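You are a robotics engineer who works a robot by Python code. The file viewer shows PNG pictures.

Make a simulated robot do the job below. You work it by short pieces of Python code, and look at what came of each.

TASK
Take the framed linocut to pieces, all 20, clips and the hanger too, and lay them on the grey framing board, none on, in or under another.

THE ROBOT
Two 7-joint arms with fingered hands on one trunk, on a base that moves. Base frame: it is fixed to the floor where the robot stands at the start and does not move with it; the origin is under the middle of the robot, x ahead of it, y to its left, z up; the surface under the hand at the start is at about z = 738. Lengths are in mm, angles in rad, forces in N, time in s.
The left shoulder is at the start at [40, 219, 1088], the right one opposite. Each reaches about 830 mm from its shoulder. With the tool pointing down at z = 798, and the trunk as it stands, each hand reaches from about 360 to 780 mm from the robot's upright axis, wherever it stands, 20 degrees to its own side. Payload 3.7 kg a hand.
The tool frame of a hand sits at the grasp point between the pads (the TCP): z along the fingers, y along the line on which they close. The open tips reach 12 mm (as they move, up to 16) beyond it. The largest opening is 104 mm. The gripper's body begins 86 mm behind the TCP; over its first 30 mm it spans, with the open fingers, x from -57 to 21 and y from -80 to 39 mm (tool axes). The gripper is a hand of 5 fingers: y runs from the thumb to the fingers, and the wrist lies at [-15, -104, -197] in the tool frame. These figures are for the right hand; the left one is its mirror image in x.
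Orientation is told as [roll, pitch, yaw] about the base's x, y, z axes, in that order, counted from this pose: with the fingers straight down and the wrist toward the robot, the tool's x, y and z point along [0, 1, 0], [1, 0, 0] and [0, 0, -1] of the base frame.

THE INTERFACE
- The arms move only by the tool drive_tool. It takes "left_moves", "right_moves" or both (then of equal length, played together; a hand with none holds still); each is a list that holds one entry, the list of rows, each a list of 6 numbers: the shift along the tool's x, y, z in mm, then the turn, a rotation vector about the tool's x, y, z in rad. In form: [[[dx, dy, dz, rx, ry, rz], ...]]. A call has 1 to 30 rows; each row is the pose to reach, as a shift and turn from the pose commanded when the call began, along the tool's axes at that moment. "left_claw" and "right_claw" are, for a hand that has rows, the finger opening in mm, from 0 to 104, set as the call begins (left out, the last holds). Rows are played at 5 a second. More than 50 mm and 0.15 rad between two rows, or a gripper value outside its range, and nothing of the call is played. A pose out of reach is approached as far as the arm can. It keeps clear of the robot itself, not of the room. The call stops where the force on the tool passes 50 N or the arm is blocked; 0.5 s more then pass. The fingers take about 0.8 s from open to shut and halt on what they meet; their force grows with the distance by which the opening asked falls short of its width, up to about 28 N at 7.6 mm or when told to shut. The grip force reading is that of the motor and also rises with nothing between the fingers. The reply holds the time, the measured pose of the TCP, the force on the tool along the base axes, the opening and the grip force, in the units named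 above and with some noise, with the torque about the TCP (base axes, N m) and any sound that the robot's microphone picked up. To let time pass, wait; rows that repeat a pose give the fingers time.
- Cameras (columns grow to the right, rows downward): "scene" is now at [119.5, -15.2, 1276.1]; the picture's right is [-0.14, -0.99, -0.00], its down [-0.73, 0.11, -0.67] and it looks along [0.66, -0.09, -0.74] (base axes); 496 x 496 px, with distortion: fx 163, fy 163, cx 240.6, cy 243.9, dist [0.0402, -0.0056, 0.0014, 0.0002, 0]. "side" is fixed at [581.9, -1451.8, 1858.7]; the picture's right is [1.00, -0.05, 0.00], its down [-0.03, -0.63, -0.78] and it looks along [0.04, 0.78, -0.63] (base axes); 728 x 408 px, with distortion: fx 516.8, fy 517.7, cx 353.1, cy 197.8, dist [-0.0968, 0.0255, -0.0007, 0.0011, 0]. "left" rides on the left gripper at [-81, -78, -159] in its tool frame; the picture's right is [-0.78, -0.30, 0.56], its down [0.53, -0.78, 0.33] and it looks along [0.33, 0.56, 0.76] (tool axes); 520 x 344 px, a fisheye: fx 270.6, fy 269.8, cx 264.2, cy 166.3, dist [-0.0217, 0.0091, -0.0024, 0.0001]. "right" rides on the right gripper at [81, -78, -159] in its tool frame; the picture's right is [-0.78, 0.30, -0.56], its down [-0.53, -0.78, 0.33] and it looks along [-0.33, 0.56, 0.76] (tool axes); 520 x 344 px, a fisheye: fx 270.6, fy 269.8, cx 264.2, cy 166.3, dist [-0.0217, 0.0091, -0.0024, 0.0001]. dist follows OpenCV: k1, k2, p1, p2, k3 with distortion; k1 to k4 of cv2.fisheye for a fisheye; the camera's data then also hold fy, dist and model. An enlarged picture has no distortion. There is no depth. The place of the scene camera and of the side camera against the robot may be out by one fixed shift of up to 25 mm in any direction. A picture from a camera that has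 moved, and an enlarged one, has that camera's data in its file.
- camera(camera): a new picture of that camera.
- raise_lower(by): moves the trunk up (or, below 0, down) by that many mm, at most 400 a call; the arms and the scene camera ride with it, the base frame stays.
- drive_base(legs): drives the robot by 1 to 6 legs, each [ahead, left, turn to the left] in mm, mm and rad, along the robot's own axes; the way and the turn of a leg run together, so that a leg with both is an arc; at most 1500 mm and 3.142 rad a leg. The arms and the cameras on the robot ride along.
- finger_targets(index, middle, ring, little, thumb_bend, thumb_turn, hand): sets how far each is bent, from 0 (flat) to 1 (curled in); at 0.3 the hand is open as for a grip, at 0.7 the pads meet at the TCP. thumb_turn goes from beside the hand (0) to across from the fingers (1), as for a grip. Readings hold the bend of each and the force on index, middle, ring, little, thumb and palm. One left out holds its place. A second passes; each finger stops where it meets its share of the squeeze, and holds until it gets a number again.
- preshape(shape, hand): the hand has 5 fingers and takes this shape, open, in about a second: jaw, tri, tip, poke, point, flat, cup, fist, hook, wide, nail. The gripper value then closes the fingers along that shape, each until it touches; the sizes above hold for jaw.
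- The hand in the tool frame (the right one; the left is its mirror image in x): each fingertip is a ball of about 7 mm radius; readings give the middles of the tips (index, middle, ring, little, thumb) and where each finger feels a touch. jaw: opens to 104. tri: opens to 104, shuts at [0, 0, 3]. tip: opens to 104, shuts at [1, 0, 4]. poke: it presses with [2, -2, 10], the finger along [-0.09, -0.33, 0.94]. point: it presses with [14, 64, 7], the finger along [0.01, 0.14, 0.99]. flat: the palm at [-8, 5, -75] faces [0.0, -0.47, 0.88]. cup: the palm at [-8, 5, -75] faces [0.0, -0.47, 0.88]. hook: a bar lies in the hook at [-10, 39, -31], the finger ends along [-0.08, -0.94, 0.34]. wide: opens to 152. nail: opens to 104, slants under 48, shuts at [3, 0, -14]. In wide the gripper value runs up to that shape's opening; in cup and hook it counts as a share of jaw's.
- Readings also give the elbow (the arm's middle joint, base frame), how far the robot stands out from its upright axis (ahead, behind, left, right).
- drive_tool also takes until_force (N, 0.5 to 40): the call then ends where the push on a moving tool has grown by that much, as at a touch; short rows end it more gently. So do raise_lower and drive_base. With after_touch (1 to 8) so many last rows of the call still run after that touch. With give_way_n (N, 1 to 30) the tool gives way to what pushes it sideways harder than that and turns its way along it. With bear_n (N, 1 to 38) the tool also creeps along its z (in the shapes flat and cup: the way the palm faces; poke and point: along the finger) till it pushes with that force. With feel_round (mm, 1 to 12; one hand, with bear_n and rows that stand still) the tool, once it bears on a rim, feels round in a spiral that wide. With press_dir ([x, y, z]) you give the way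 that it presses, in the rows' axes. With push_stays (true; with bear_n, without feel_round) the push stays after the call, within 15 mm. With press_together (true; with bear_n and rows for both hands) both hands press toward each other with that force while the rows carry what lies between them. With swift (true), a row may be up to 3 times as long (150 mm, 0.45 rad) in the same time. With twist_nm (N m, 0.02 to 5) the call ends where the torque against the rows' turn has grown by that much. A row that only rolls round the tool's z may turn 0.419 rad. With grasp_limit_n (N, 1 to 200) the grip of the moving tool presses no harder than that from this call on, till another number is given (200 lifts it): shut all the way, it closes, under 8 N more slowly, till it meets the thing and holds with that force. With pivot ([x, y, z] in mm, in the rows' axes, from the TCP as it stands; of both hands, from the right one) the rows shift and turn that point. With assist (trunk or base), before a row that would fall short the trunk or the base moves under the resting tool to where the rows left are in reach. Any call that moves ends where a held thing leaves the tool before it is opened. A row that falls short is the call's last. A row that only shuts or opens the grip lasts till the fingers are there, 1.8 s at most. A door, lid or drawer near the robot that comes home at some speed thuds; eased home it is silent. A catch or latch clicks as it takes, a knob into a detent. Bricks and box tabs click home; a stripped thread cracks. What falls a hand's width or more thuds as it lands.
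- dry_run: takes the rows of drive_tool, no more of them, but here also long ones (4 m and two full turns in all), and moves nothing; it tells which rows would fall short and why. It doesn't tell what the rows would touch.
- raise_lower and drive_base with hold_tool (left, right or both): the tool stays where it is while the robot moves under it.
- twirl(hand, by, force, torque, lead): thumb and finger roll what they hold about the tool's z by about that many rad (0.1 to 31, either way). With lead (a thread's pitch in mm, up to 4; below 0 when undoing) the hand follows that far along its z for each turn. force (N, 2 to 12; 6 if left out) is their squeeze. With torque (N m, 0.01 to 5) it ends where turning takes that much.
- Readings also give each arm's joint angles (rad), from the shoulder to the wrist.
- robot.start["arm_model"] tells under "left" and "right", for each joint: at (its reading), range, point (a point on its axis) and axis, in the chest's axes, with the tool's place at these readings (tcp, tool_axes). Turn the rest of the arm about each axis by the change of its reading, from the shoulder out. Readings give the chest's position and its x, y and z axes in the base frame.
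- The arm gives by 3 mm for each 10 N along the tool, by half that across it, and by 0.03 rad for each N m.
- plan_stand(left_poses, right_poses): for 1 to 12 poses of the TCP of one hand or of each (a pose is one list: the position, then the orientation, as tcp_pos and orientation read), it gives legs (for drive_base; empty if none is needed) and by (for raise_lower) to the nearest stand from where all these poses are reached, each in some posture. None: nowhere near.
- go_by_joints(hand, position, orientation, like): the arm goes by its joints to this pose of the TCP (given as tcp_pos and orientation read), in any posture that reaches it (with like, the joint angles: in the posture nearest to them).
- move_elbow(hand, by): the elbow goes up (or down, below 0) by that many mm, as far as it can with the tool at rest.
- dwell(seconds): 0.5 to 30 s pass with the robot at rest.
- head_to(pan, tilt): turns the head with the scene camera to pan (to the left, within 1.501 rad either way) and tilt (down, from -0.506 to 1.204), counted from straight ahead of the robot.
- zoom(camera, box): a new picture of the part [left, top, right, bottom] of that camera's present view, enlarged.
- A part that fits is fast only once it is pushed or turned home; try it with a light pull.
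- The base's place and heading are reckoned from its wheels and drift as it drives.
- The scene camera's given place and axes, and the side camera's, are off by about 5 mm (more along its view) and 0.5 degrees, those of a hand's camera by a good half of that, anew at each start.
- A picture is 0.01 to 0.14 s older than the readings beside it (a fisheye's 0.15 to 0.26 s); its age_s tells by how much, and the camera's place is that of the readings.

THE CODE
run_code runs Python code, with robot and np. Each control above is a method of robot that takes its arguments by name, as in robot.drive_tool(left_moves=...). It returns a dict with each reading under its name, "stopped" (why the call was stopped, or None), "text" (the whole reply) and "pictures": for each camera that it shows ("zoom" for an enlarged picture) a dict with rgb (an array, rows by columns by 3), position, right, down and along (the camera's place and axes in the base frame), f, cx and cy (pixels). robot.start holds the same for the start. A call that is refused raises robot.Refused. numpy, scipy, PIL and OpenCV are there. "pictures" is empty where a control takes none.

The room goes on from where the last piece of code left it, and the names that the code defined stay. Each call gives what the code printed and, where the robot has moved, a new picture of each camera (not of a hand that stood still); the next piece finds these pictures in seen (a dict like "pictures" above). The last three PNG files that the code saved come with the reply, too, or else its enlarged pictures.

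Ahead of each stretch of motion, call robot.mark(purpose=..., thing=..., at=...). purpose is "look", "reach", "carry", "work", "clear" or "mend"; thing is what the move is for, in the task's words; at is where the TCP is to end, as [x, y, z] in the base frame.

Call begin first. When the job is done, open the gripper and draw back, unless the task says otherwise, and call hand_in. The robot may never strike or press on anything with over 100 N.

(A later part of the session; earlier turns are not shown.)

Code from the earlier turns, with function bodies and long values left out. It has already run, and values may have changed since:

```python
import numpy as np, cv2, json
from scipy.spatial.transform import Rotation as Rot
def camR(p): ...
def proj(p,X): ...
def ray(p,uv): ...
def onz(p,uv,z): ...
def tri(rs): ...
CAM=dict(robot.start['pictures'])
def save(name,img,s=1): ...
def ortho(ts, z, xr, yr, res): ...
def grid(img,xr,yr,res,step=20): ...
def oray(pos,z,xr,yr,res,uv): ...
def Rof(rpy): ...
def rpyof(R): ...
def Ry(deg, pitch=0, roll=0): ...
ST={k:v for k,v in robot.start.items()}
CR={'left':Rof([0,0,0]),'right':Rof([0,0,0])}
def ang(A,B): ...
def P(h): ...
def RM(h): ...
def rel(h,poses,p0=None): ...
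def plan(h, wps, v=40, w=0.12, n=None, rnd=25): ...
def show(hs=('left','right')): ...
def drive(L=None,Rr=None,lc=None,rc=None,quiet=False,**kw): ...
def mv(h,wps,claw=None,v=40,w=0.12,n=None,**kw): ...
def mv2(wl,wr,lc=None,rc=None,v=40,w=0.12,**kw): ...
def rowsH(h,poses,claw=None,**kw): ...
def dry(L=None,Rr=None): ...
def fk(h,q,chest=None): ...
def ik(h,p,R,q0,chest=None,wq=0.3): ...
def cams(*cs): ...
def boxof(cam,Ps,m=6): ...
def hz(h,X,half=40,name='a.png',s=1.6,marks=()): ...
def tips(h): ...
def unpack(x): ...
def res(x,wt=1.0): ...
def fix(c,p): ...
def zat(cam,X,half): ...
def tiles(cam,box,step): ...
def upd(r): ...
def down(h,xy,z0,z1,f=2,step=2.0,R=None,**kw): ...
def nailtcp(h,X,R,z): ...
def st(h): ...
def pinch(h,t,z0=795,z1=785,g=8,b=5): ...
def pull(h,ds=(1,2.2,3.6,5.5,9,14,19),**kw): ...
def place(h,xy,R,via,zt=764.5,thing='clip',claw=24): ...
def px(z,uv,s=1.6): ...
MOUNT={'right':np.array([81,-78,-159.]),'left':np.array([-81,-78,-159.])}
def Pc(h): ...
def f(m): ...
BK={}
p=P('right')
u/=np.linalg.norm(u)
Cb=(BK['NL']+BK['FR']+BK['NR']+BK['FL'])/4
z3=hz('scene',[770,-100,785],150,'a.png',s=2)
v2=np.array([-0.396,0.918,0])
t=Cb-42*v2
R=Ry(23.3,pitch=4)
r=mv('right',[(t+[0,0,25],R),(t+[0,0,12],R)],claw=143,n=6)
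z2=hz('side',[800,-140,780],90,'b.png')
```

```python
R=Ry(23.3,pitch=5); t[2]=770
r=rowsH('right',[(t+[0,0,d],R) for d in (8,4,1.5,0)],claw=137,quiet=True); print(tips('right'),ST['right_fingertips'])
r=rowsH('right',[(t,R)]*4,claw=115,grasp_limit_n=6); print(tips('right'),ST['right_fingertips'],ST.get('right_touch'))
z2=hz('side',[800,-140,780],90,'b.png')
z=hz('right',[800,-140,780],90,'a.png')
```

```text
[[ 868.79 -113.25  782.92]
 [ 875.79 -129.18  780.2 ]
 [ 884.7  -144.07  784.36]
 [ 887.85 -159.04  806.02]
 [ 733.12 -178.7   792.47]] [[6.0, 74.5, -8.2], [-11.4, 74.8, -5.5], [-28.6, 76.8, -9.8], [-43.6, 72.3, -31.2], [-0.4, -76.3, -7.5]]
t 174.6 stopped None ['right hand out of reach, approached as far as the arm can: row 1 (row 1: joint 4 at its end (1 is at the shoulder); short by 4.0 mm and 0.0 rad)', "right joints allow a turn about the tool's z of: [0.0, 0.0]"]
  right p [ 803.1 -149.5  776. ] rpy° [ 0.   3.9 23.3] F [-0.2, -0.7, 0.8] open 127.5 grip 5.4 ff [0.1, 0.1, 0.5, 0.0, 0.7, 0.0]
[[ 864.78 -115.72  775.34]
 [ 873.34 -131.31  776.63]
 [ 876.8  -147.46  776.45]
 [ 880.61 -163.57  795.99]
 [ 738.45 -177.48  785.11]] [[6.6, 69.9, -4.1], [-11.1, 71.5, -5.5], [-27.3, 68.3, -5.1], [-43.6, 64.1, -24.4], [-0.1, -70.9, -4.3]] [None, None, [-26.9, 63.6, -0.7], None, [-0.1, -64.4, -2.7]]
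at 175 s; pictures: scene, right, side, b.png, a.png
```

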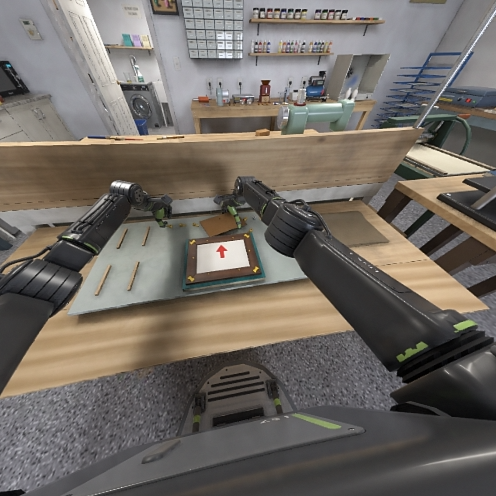

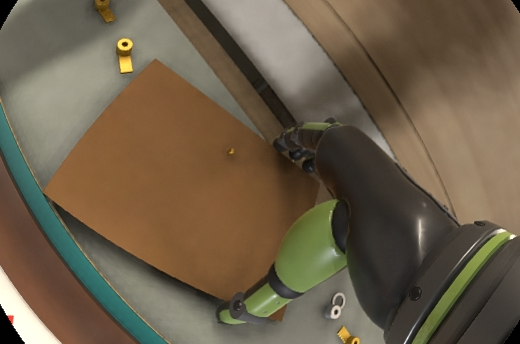

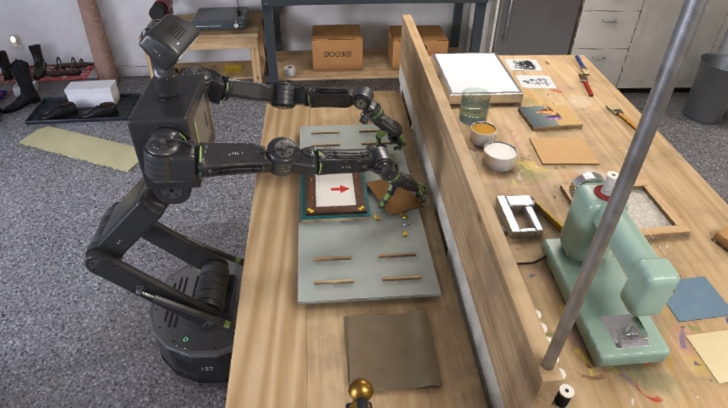

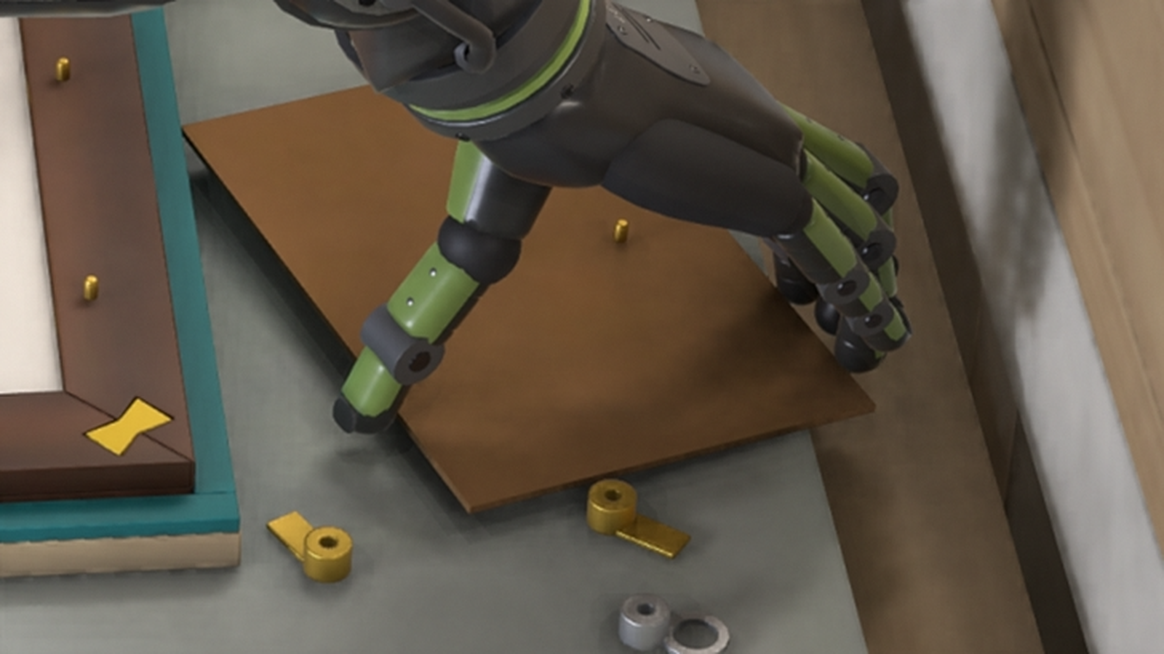

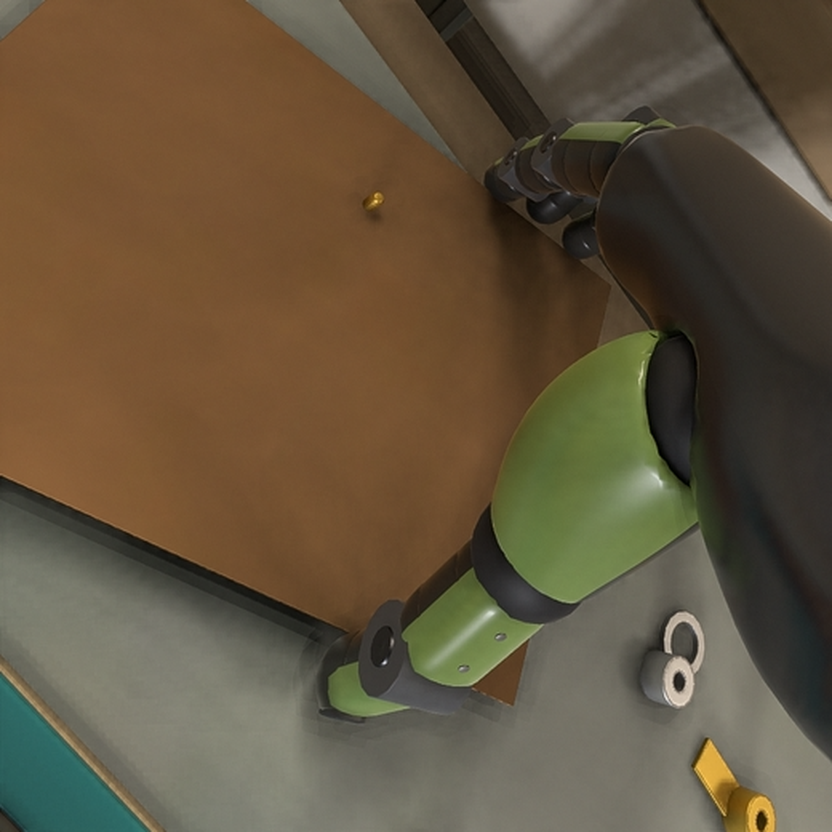

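```python
r=rowsH('right',[(P('right')+[-1,0,0],None)],claw=135,quiet=True)
r=upd(robot.raise_lower(by=-70,hold_tool='both')); print(r['stopped'],r['chest position']); show()
t[0]-=1.2; t[1]-=0.5
r=rowsH('right',[(t+[0,0,d],R) for d in (3,1,0)]); print(tips('right'))
if 'out of reach' not in r['text']:
    r=rowsH('right',[(t,R)]*5,claw=115,grasp_limit_n=7); print(tips('right'),ST['right_fingertips'],ST.get('right_touch'))
z2=hz('side',[800,-140,780],90,'b.png')
z=hz('right',[800,-140,780],90,'a.png')
```

```text
None [93.4, -96.2, 1015.7]
  left p [794.6 121.2 798.6] rpy° [  0.2  -0.1 -12. ] F [0.1, -0.7, 0.1] open 24.7 grip 0.0 ff [0.1, 0.0, 0.0, 0.1, 0.1, 0.1]
  right p [ 799.6 -150.3  776.6] rpy° [ 0.1  3.8 23.2] F [1.3, -0.4, -0.1] open 135.8 grip 0.2 ff [0.1, 0.0, 0.1, 0.0, 0.0, 0.0]
t 178.7 stopped None ["right joints allow a turn about the tool's z of: [0.698, 0.0]"]
  right p [ 805.1 -147.7  768.7] rpy° [ 0.1  3.9 23.3] F [-1.3, 0.4, 0.0] open 135.8 grip 0.0 ff [0.1, 0.0, 0.0, 0.1, 0.0, 0.0]
[[ 870.59 -112.82  771.19]
 [ 877.38 -128.4   769.55]
 [ 885.26 -143.63  772.84]
 [ 887.07 -159.    791.95]
 [ 737.2  -176.36  781.44]]
t 180.2 stopped None ["right joints allow a turn about the tool's z of: [0.698, 0.0]"]
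  right p [ 803.7 -148.4  773.2] rpy° [ 0.2  3.9 23. ] F [5.1, 1.0, 5.4] open 114.9 grip 4.9 ff [5.9, 1.7, 1.1, 0.1, 4.4, 0.1]
[[ 862.33 -118.04  770.04]
 [ 866.79 -134.4   768.72]
 [ 873.41 -149.09  770.74]
 [ 873.46 -165.66  788.16]
 [ 743.62 -174.17  780.16]] [[5.0, 65.9, -1.3], [-11.8, 63.7, 0.1], [-27.9, 63.9, -2.0], [-43.1, 56.3, -19.0], [-0.2, -65.7, -2.5]] [[7.1, 60.4, -2.9], [-10.5, 60.2, -3.1], [-27.7, 58.8, -2.5], None, [0.0, -64.8, 3.6]]
at 180 s; pictures: scene, right, side, b.png, a.png
```

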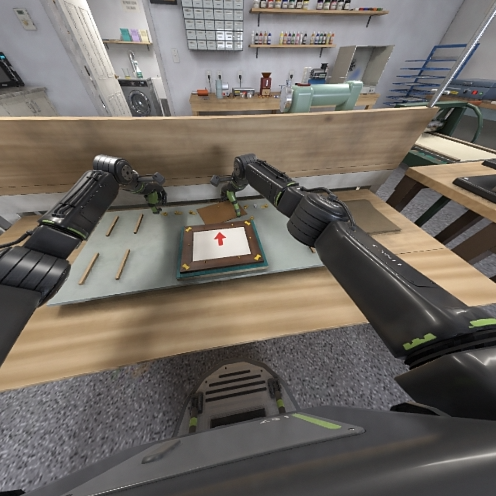

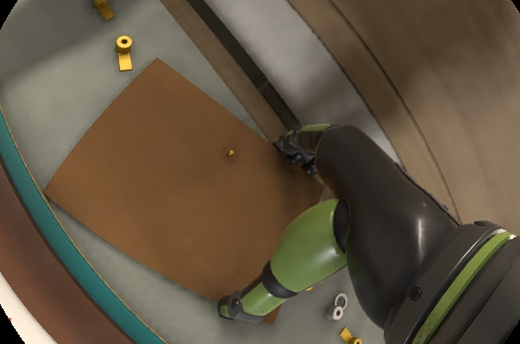

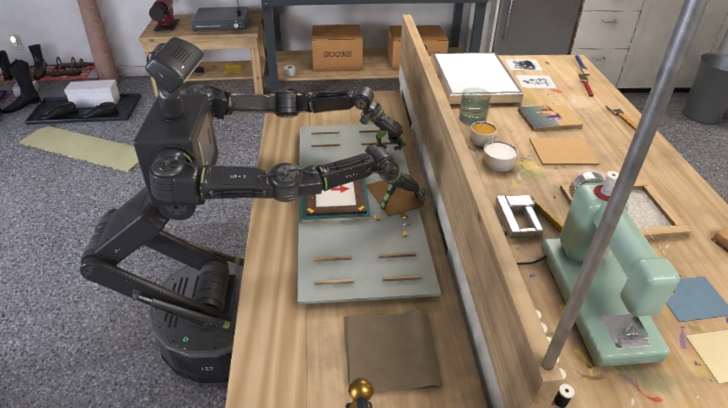

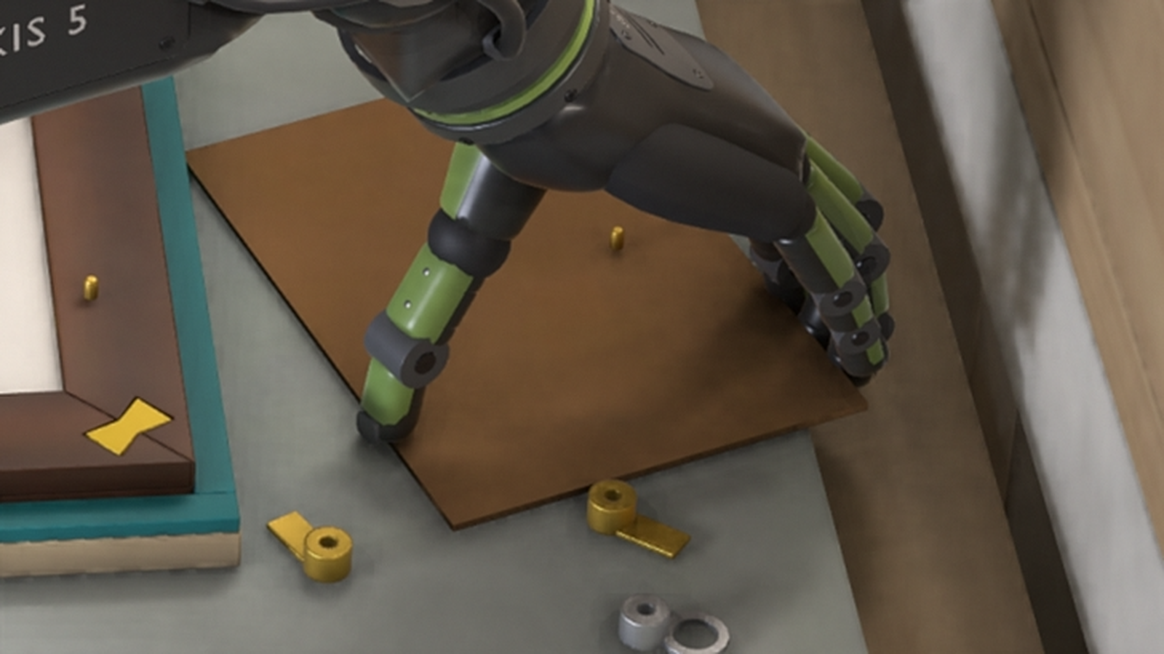

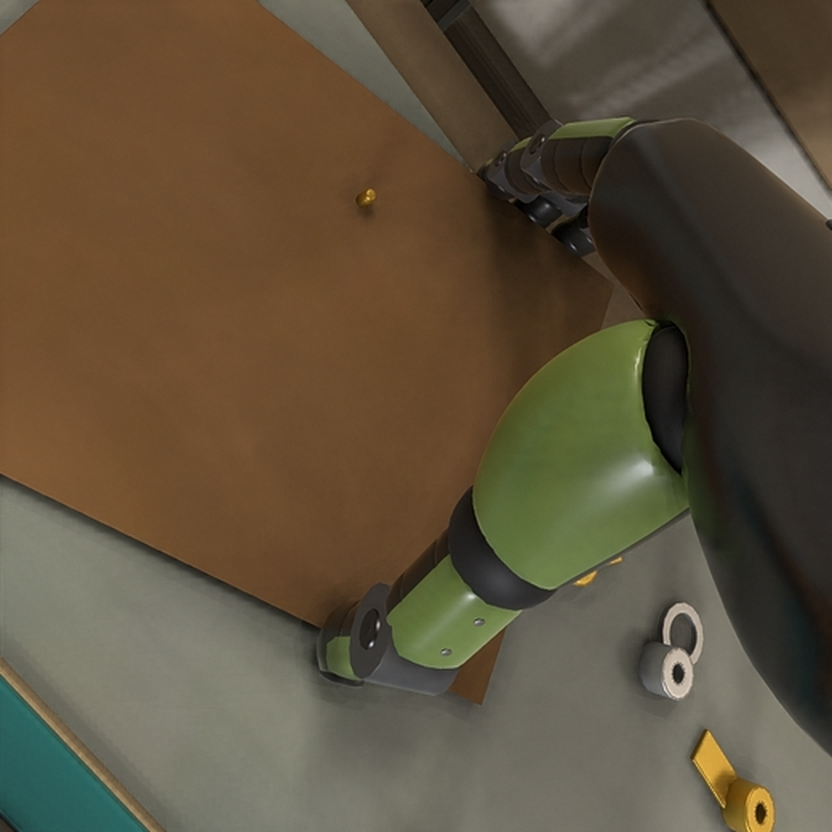

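```python
cs={'NL':onz(z2,px(z2,(187,153)),774),'NR':onz(z2,px(z2,(454,526)),774),'FR':onz(z2,px(z2,(866,404)),774),'FL':onz(fix('right',CAM['right']),(157,59),774)}
print(cs)
Cb=(cs['NL']+cs['FR'])/2; d=cs['NL']-cs['NR']; th=np.degrees(np.arctan2(-d[0],d[1])); print(Cb,th,np.linalg.norm(d))
def uvw(th): a=np.radians(th); return np.array([np.cos(a),np.sin(a),0]),np.array([-np.sin(a),np.cos(a),0])
u2,v2=uvw(th)
dl=13.0  # start with slack
yaw0=th-dl; R=Ry(yaw0,pitch=3.5)
thumb=Cb-(63.5+8.0)*u2+22*v2
t=thumb-R@np.array([-0.5,-79.0,-10]); t[2]=764
print('thumb',thumb,'tcp',t)
for nm,q in (('index',[5.5,77.5,-9.3]),('middle',[-11,78,-8.3]),('ring',[-27.5,78.5,-12.5]),('thumb',[-0.5,-79,-10])):
    w=t+R@np.array(q); print(nm,w,'u,v',(w-Cb)@u2,(w-Cb)@v2)
Ce=np.array([792.5,-105,774]); dth=1.3-th-3
def rig(p,R,c,dc,deg):
    Q=Rot.from_euler('z',deg,degrees=True).as_matrix(); return c+dc+Q@(p-c),Q@R
pe,Re=rig(t,R,Cb,Ce-Cb,dth); print(pe,np.degrees(rpyof(Re)),pe+Re@MOUNT['right'],CAM['left']['position'])
print(dry(Rr=[(t+[0,0,10],R),(t,R),(pe,Re)]))
```

```text
{'NL': array([697.13, -49.33, 774.  ]), 'NR': array([ 757.47, -216.93,  774.  ]), 'FR': array([ 875.61, -171.28,  774.  ]), 'FL': array([813.23,  -3.31, 774.  ])}
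[ 786.37 -110.31  774.  ] 19.799815134610544 178.1258108879295
thumb [ 711.65 -113.83  774.  ] tcp [ 789.28 -104.07  764.  ]
index [866.   -89.38 768.55] u,v 82.01256019119259 -7.2833424396344215
middle [ 868.39 -105.71  767.52] u,v 78.72766025919849 -23.458981312897407
ring [ 871.09 -122.01  771.68] u,v 75.75207644819687 -39.70603143949992
thumb [ 711.65 -113.83  778.8 ] u,v -71.5 22.000000000000007
[ 797.49 -100.26  764.  ] [  0.    3.5 -14.7] [752.13  -4.62 927.47] [701.6  59.5 959.4]
every row is in reach
right fingertips at the last pose, as now bent (base frame): [[862.0, -112.0, 759.0], [856.0, -127.0, 757.0], [852.0, -144.0, 760.0], [841.0, -157.0, 777.0], [733.0, -84.0, 766.0]]
at 180 s; pictures: scene, side
```

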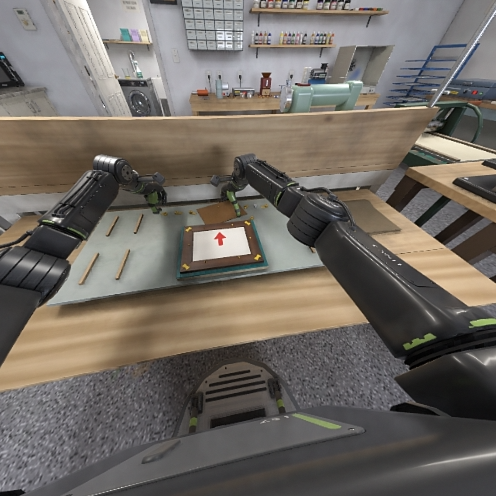

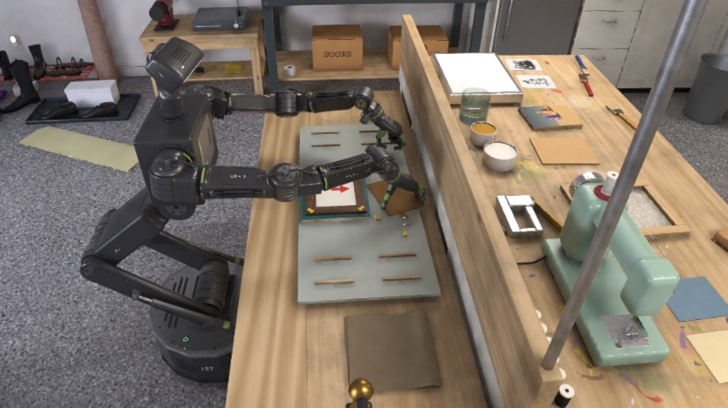

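```python
yaw0=th-15; R=Ry(yaw0,pitch=1.5,roll=5)
print('roll check',(R@np.array([-27.5,0,0]))[2])
thumb=Cb-(63.5+7.8)*u2+22*v2
t=thumb-R@np.array([-0.5,-78.5,-9.5]); t[2]=767
for nm,q in (('index',[5.5,77,-9]),('middle',[-11,77.5,-8]),('ring',[-27.5,78,-12]),('thumb',[-0.5,-78.5,-9.5])):
    w=t+R@np.array(q); print(nm,w,'u,v',(w-Cb)@u2,(w-Cb)@v2)
p=P('right')
r=mv('right',[(p+[0,0,5],None),(p+[-3,8,13],None),(t+[0,0,14],R),(t+[0,0,8],R)],claw=141,v=25,w=0.08); print(tips('right'))
r=down('right',t[:2],772,761,f=1.5,step=1.5); print(tips('right'),ST.get('right_touch'))
z2=hz('side',[785,-110,780],110,'b.png')
z=hz('right',[785,-110,780],90,'a.png')
```

```text
roll check -2.3959616079129993
index [866.23 -94.75 774.43] u,v 80.40890744897948 -12.417144251424508
middle [ 868.04 -111.01  771.98] u,v 76.59844842732572 -28.322959162083656
ring [ 870.   -127.69  774.51] u,v 72.80114544211465 -44.68345054434622
thumb [ 711.83 -113.76  778.47] u,v -71.30000000000005 22.00000000000001
t 182.8 stopped None ["right joints allow a turn about the tool's z of: [0.524, -0.698]"]
  right p [ 789.4 -105.   772.6] rpy° [5.3 0.2 5. ] F [0.9, 0.6, 0.2] open 140.4 grip 0.1 ff [0.0, 0.1, 0.1, 0.0, 0.1, 0.0]
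[[ 866.03  -93.56  782.95]
 [ 866.54 -109.9   779.22]
 [ 869.57 -126.15  782.2 ]
 [ 867.25 -144.98  800.27]
 [ 711.37 -113.49  782.22]]
t 184.5 stopped stopped in row 6 (right hand): the force on the tool changed by as much as was asked; the commanded pose now lies on the row's line, as far along as the tool got ["right joints allow a turn about the tool's z of: [0.524, -0.698]", "stopped in row 6 (right hand): the force on the tool changed by as much as was asked; the commanded pose now lies on the row's line, as far along as the tool got"]
  right p [ 789.7 -107.3  767.9] rpy° [5.3 0.3 5. ] F [0.4, -1.1, 1.5] open 140.4 grip 0.2 ff [0.0, 0.0, 0.0, 0.1, 1.2, 0.1]
[[ 866.35  -95.86  778.1 ]
 [ 866.85 -112.2   774.37]
 [ 869.89 -128.45  777.35]
 [ 867.61 -147.27  795.42]
 [ 711.69 -115.79  777.68]] [None, None, None, None, [-0.8, -78.8, -2.7]]
at 184 s; pictures: scene, right, side, b.png, a.png
```

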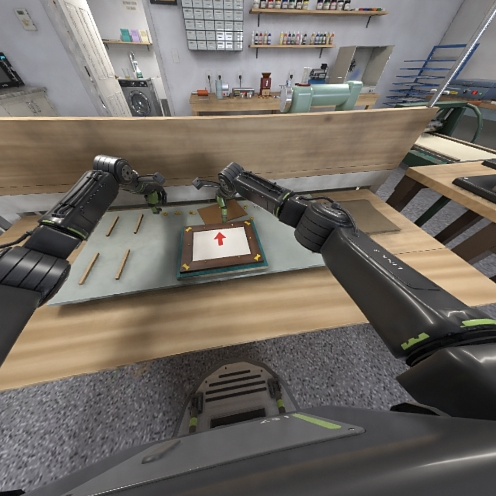

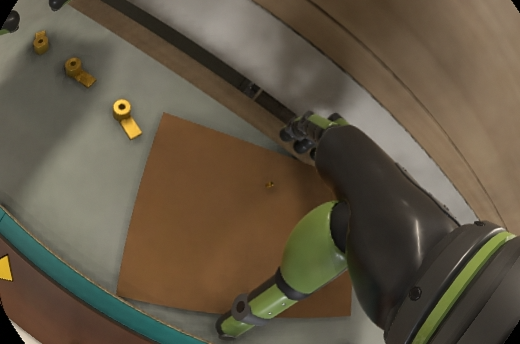

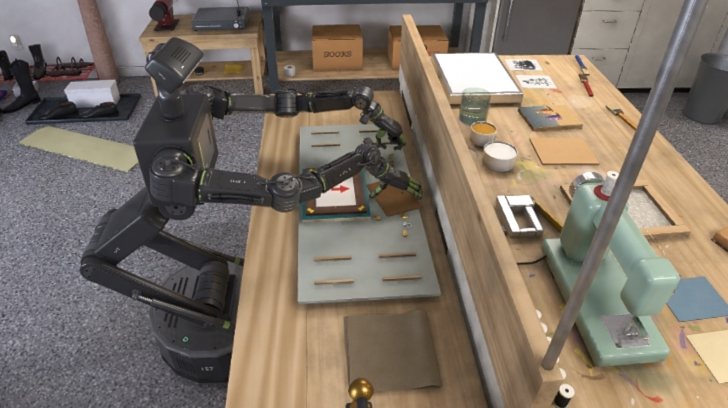

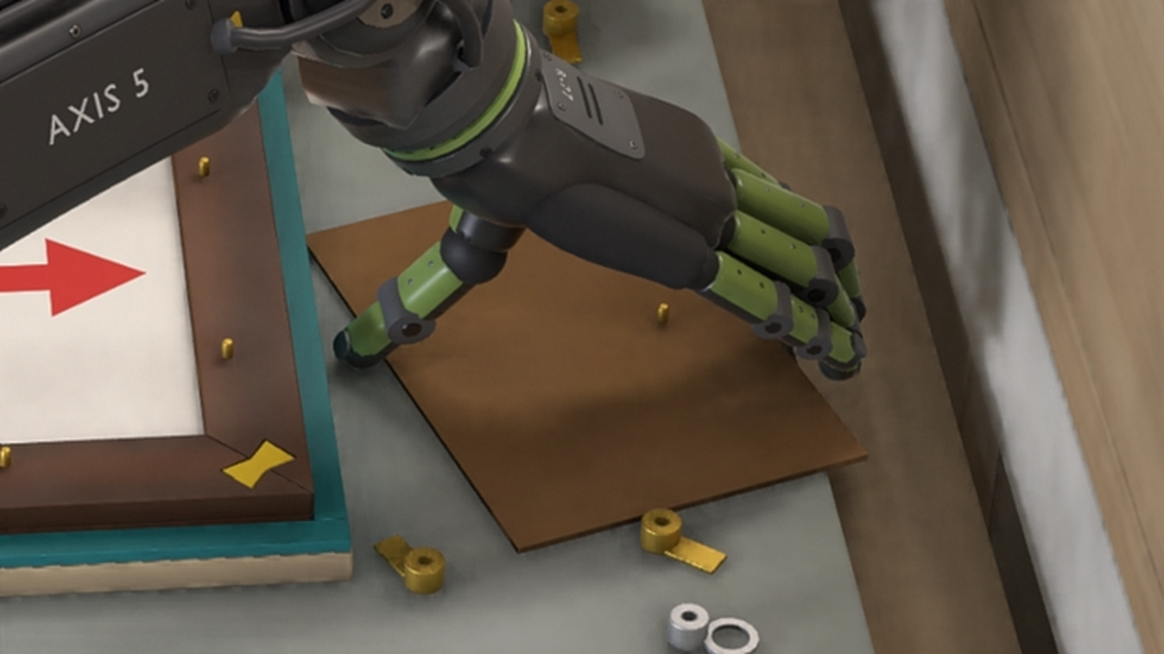

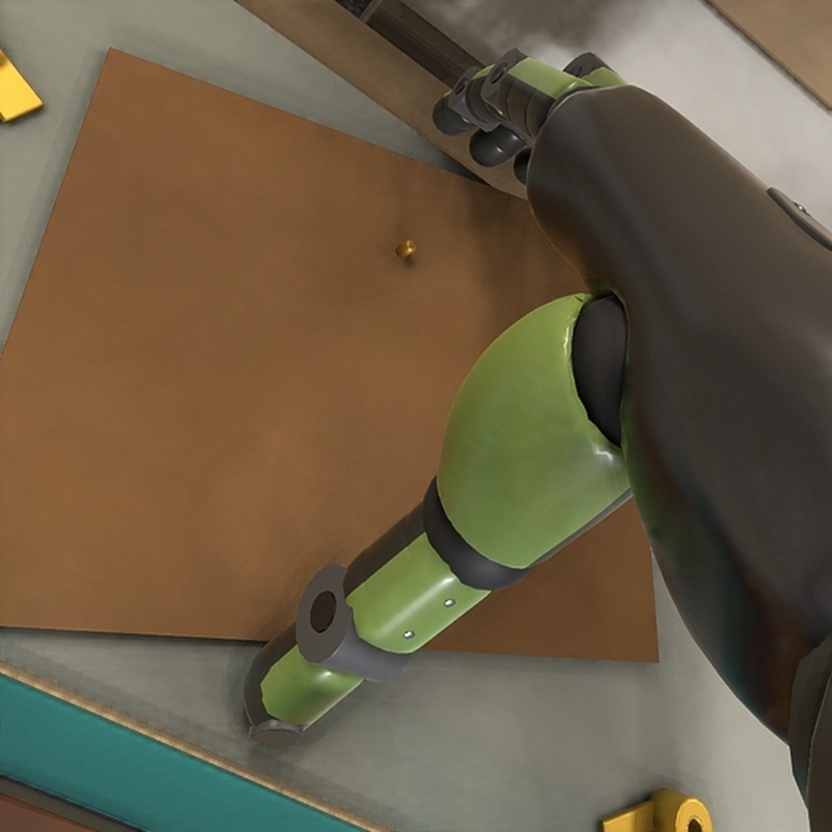

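```python
CR['right']=RM('right')
p0=P('right')+[0,0,0.6]; Rs=CR['right']; Ce=np.array([790.5,-104,774]); dth=-21.5
path=[rig(p0,Rs,Cb,(Ce-Cb)*s_,dth*s_) for s_ in np.linspace(0.04,0.6,9)]
r=rowsH('right',path); print(tips('right'),ST.get('right_touch'))
z2=hz('side',[785,-110,780],110,'b.png')
z3=hz('scene',[770,-100,785],150,'a.png',s=2)
```

```text
t 186.7 stopped None ["right joints allow a turn about the tool's z of: [0.349, -0.873]"]
  right p [ 792.8 -104.5  769. ] rpy° [ 5.3  0.5 -8.1] F [-0.2, 0.1, 1.1] open 140.9 grip 0.0 ff [0.1, 0.0, 0.5, 0.1, 0.7, 0.0]
[[ 870.08 -110.75  778.96]
 [ 866.84 -126.78  775.25]
 [ 867.22 -143.41  777.84]
 [ 859.68 -161.1   796.35]
 [ 714.93  -95.05  779.01]] [None, None, [-29.9, 74.9, -7.8], None, [1.0, -74.5, -3.5]]
at 187 s; pictures: scene, right, side, b.png, a.png
```

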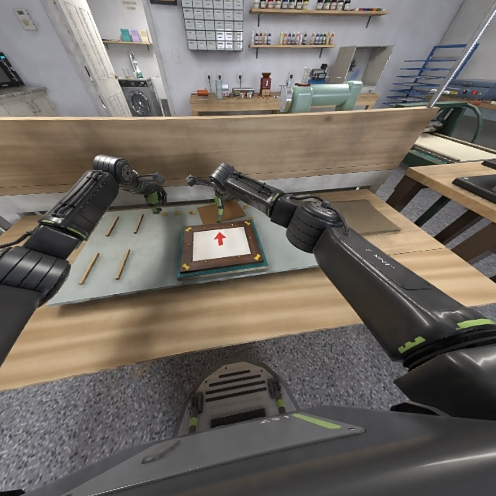

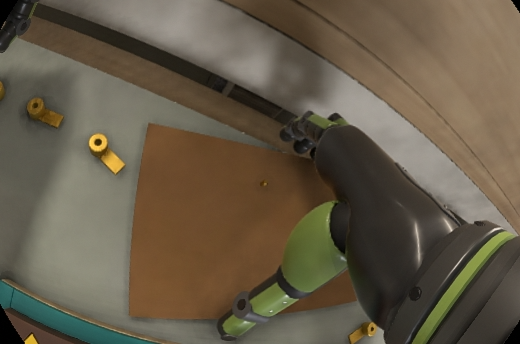

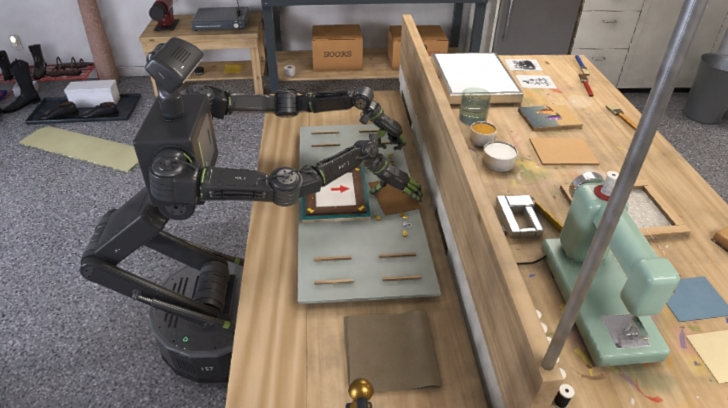

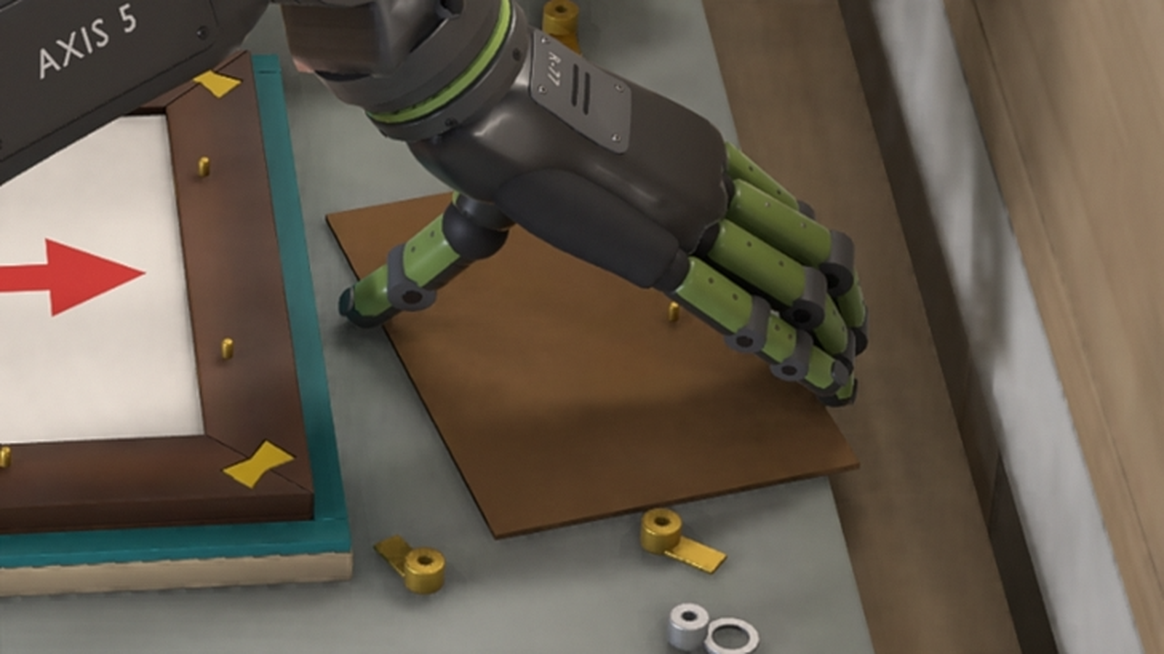

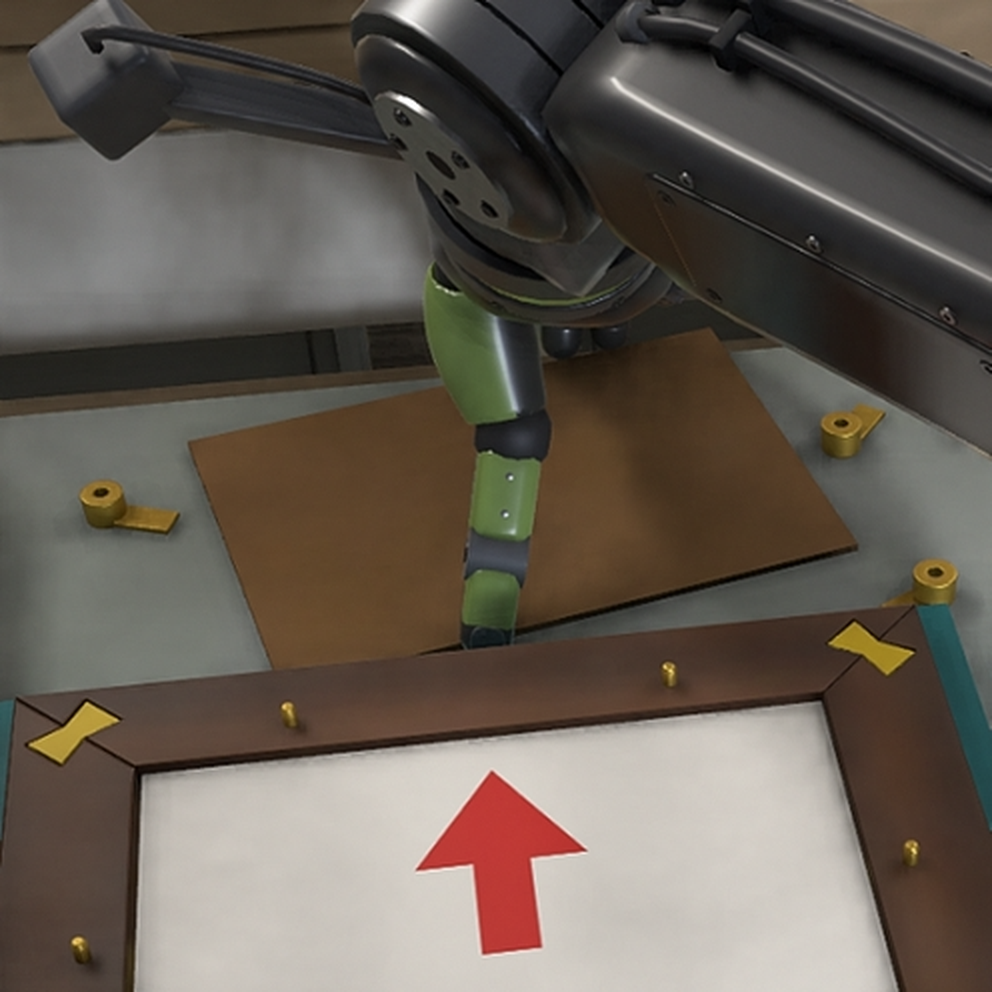

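```python
cs={'NL':onz(z2,px(z2,(326,215)),774),'NR':onz(z2,px(z2,(498,534)),774),'FR':onz(z2,px(z2,(858,464)),774)}
Cb=(cs['NL']+cs['FR'])/2; d=cs['NL']-cs['NR']; th=np.degrees(np.arctan2(-d[0],d[1])); print(cs,Cb,th)
tp=tips('right'); ax=tp[2]-tp[4]; ax/=np.linalg.norm(ax)
p0=P('right'); Rs=CR['right']; Ce=np.array([786.5,-104,774]); dth=0.8-th
path=[]
for s_ in np.linspace(0.08,1,11):
    Q=Rot.from_rotvec(ax*np.radians(10)*min(1,s_*1.6)).as_matrix()
    p1=tp[4]+Q@(p0-tp[4])+[0,0,0.3*s_]; R1=Q@Rs
    path.append(rig(p1,R1,Cb,(Ce-Cb)*s_,dth*s_))
print(np.array(ST['right_fingertips'])@path[-1][1].T+path[-1][0],path[-1][0]+path[-1][1]@MOUNT['right'])
r=rowsH('right',path,until_force=5); print(tips('right'),ST.get('right_touch'))
z2=hz('side',[785,-110,780],110,'b.png')
z3=hz('scene',[770,-100,785],150,'a.png',s=2)
```

```text
{'NL': array([704.4 , -37.27, 774.  ]), 'NR': array([ 747.83, -209.89,  774.  ]), 'FR': array([ 869.19, -180.38,  774.  ])} [ 786.79 -108.82  774.  ] 14.122369442342363
[[ 866.82 -125.42  785.08]
 [ 860.49 -139.53  778.59]
 [ 856.95 -155.98  778.39]
 [ 844.03 -173.98  793.26]
 [ 719.63  -74.29  779.03]] [730.88 -35.97 944.7 ]
t 189.2 stopped None ["right joints allow a turn about the tool's z of: [0.349, -1.222]"]
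  right p [793.7 -99.4 771.9] rpy° [ 15.   -1.4 -21.4] F [0.1, 0.3, 2.0] open 141.3 grip 0.1 ff [0.1, 0.1, 1.1, 0.0, 0.9, 0.0]
[[ 866.47 -124.77  784.98]
 [ 860.14 -138.9   778.54]
 [ 854.83 -154.95  778.18]
 [ 843.71 -173.33  793.33]
 [ 719.93  -74.12  779.8 ]] [None, None, [-29.8, 74.9, -8.0], None, [-1.3, -75.8, -3.8]]
at 189 s; pictures: scene, right, side, b.png, a.png
```

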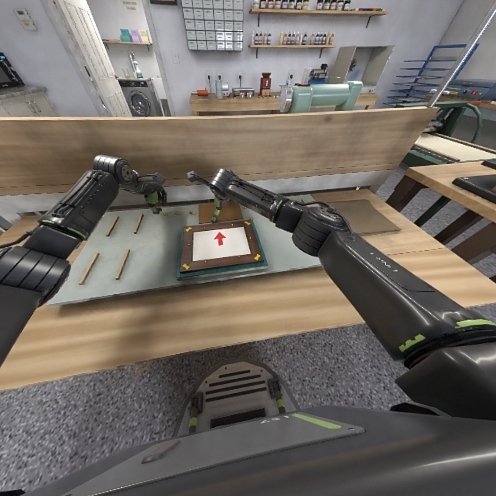

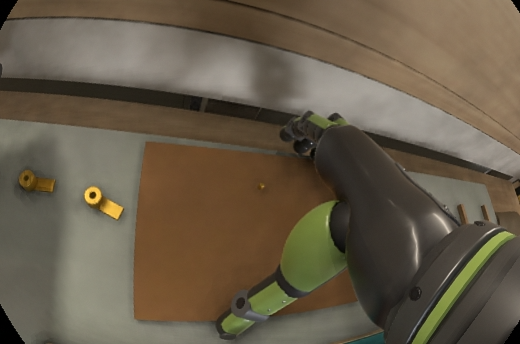

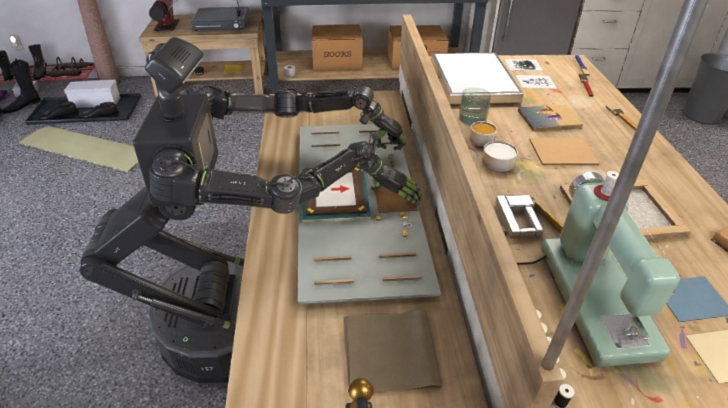

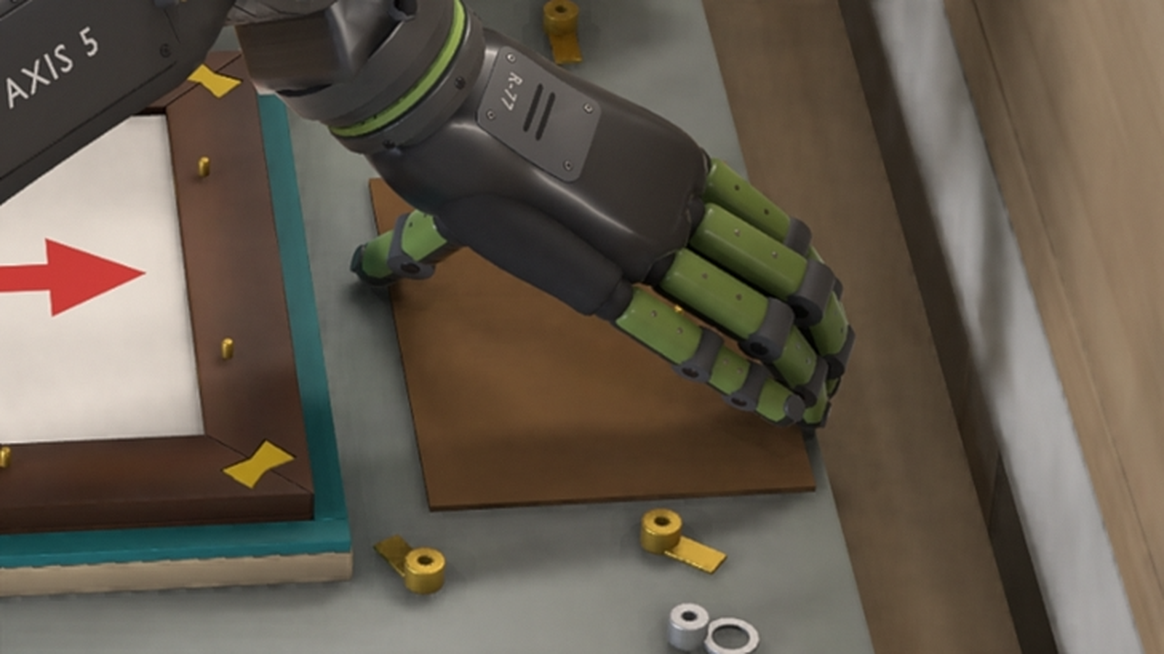

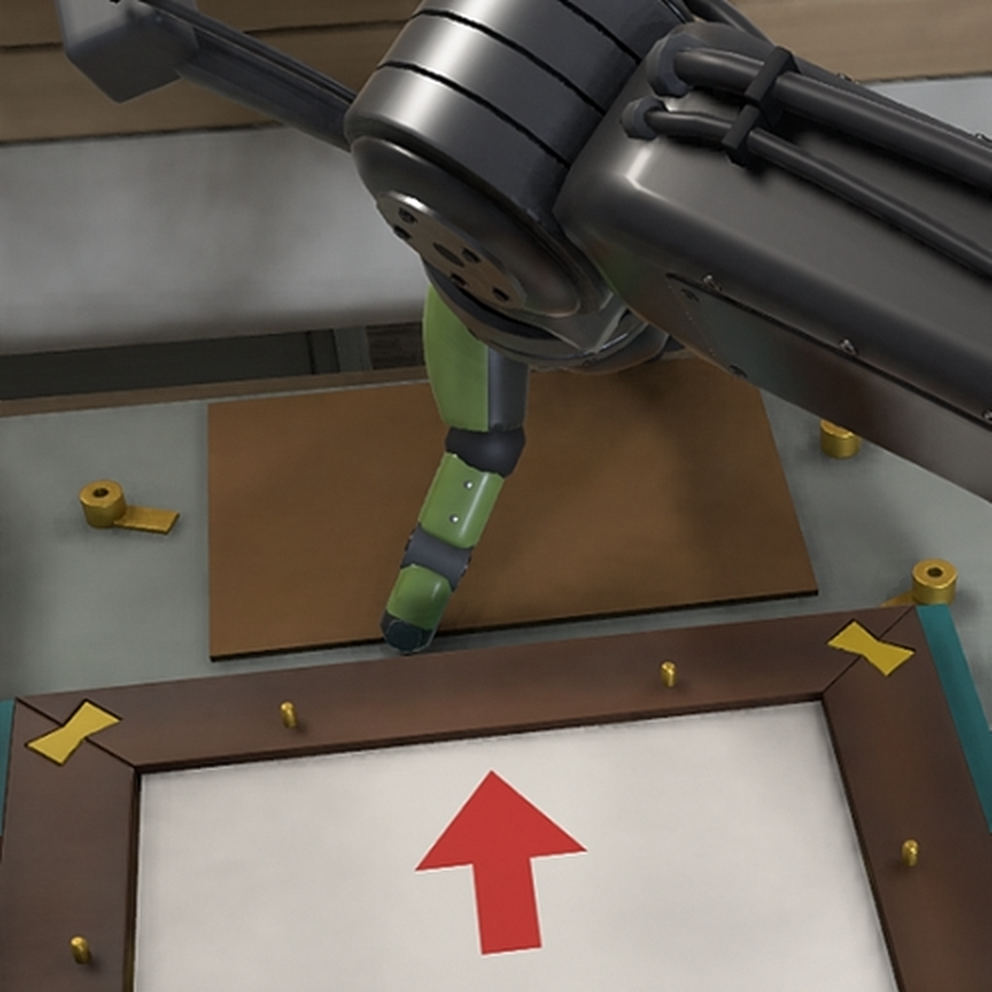

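```python
za=hz('scene',[652,-20,797],25,'a.png',s=2)
zb=hz('scene',[492,-205,790],30,'b.png',s=2)
zc=hz('side',[560,-395,776],45,'c.png',s=1.6)
```

```text
at 189 s; pictures: a.png, b.png, c.png
```

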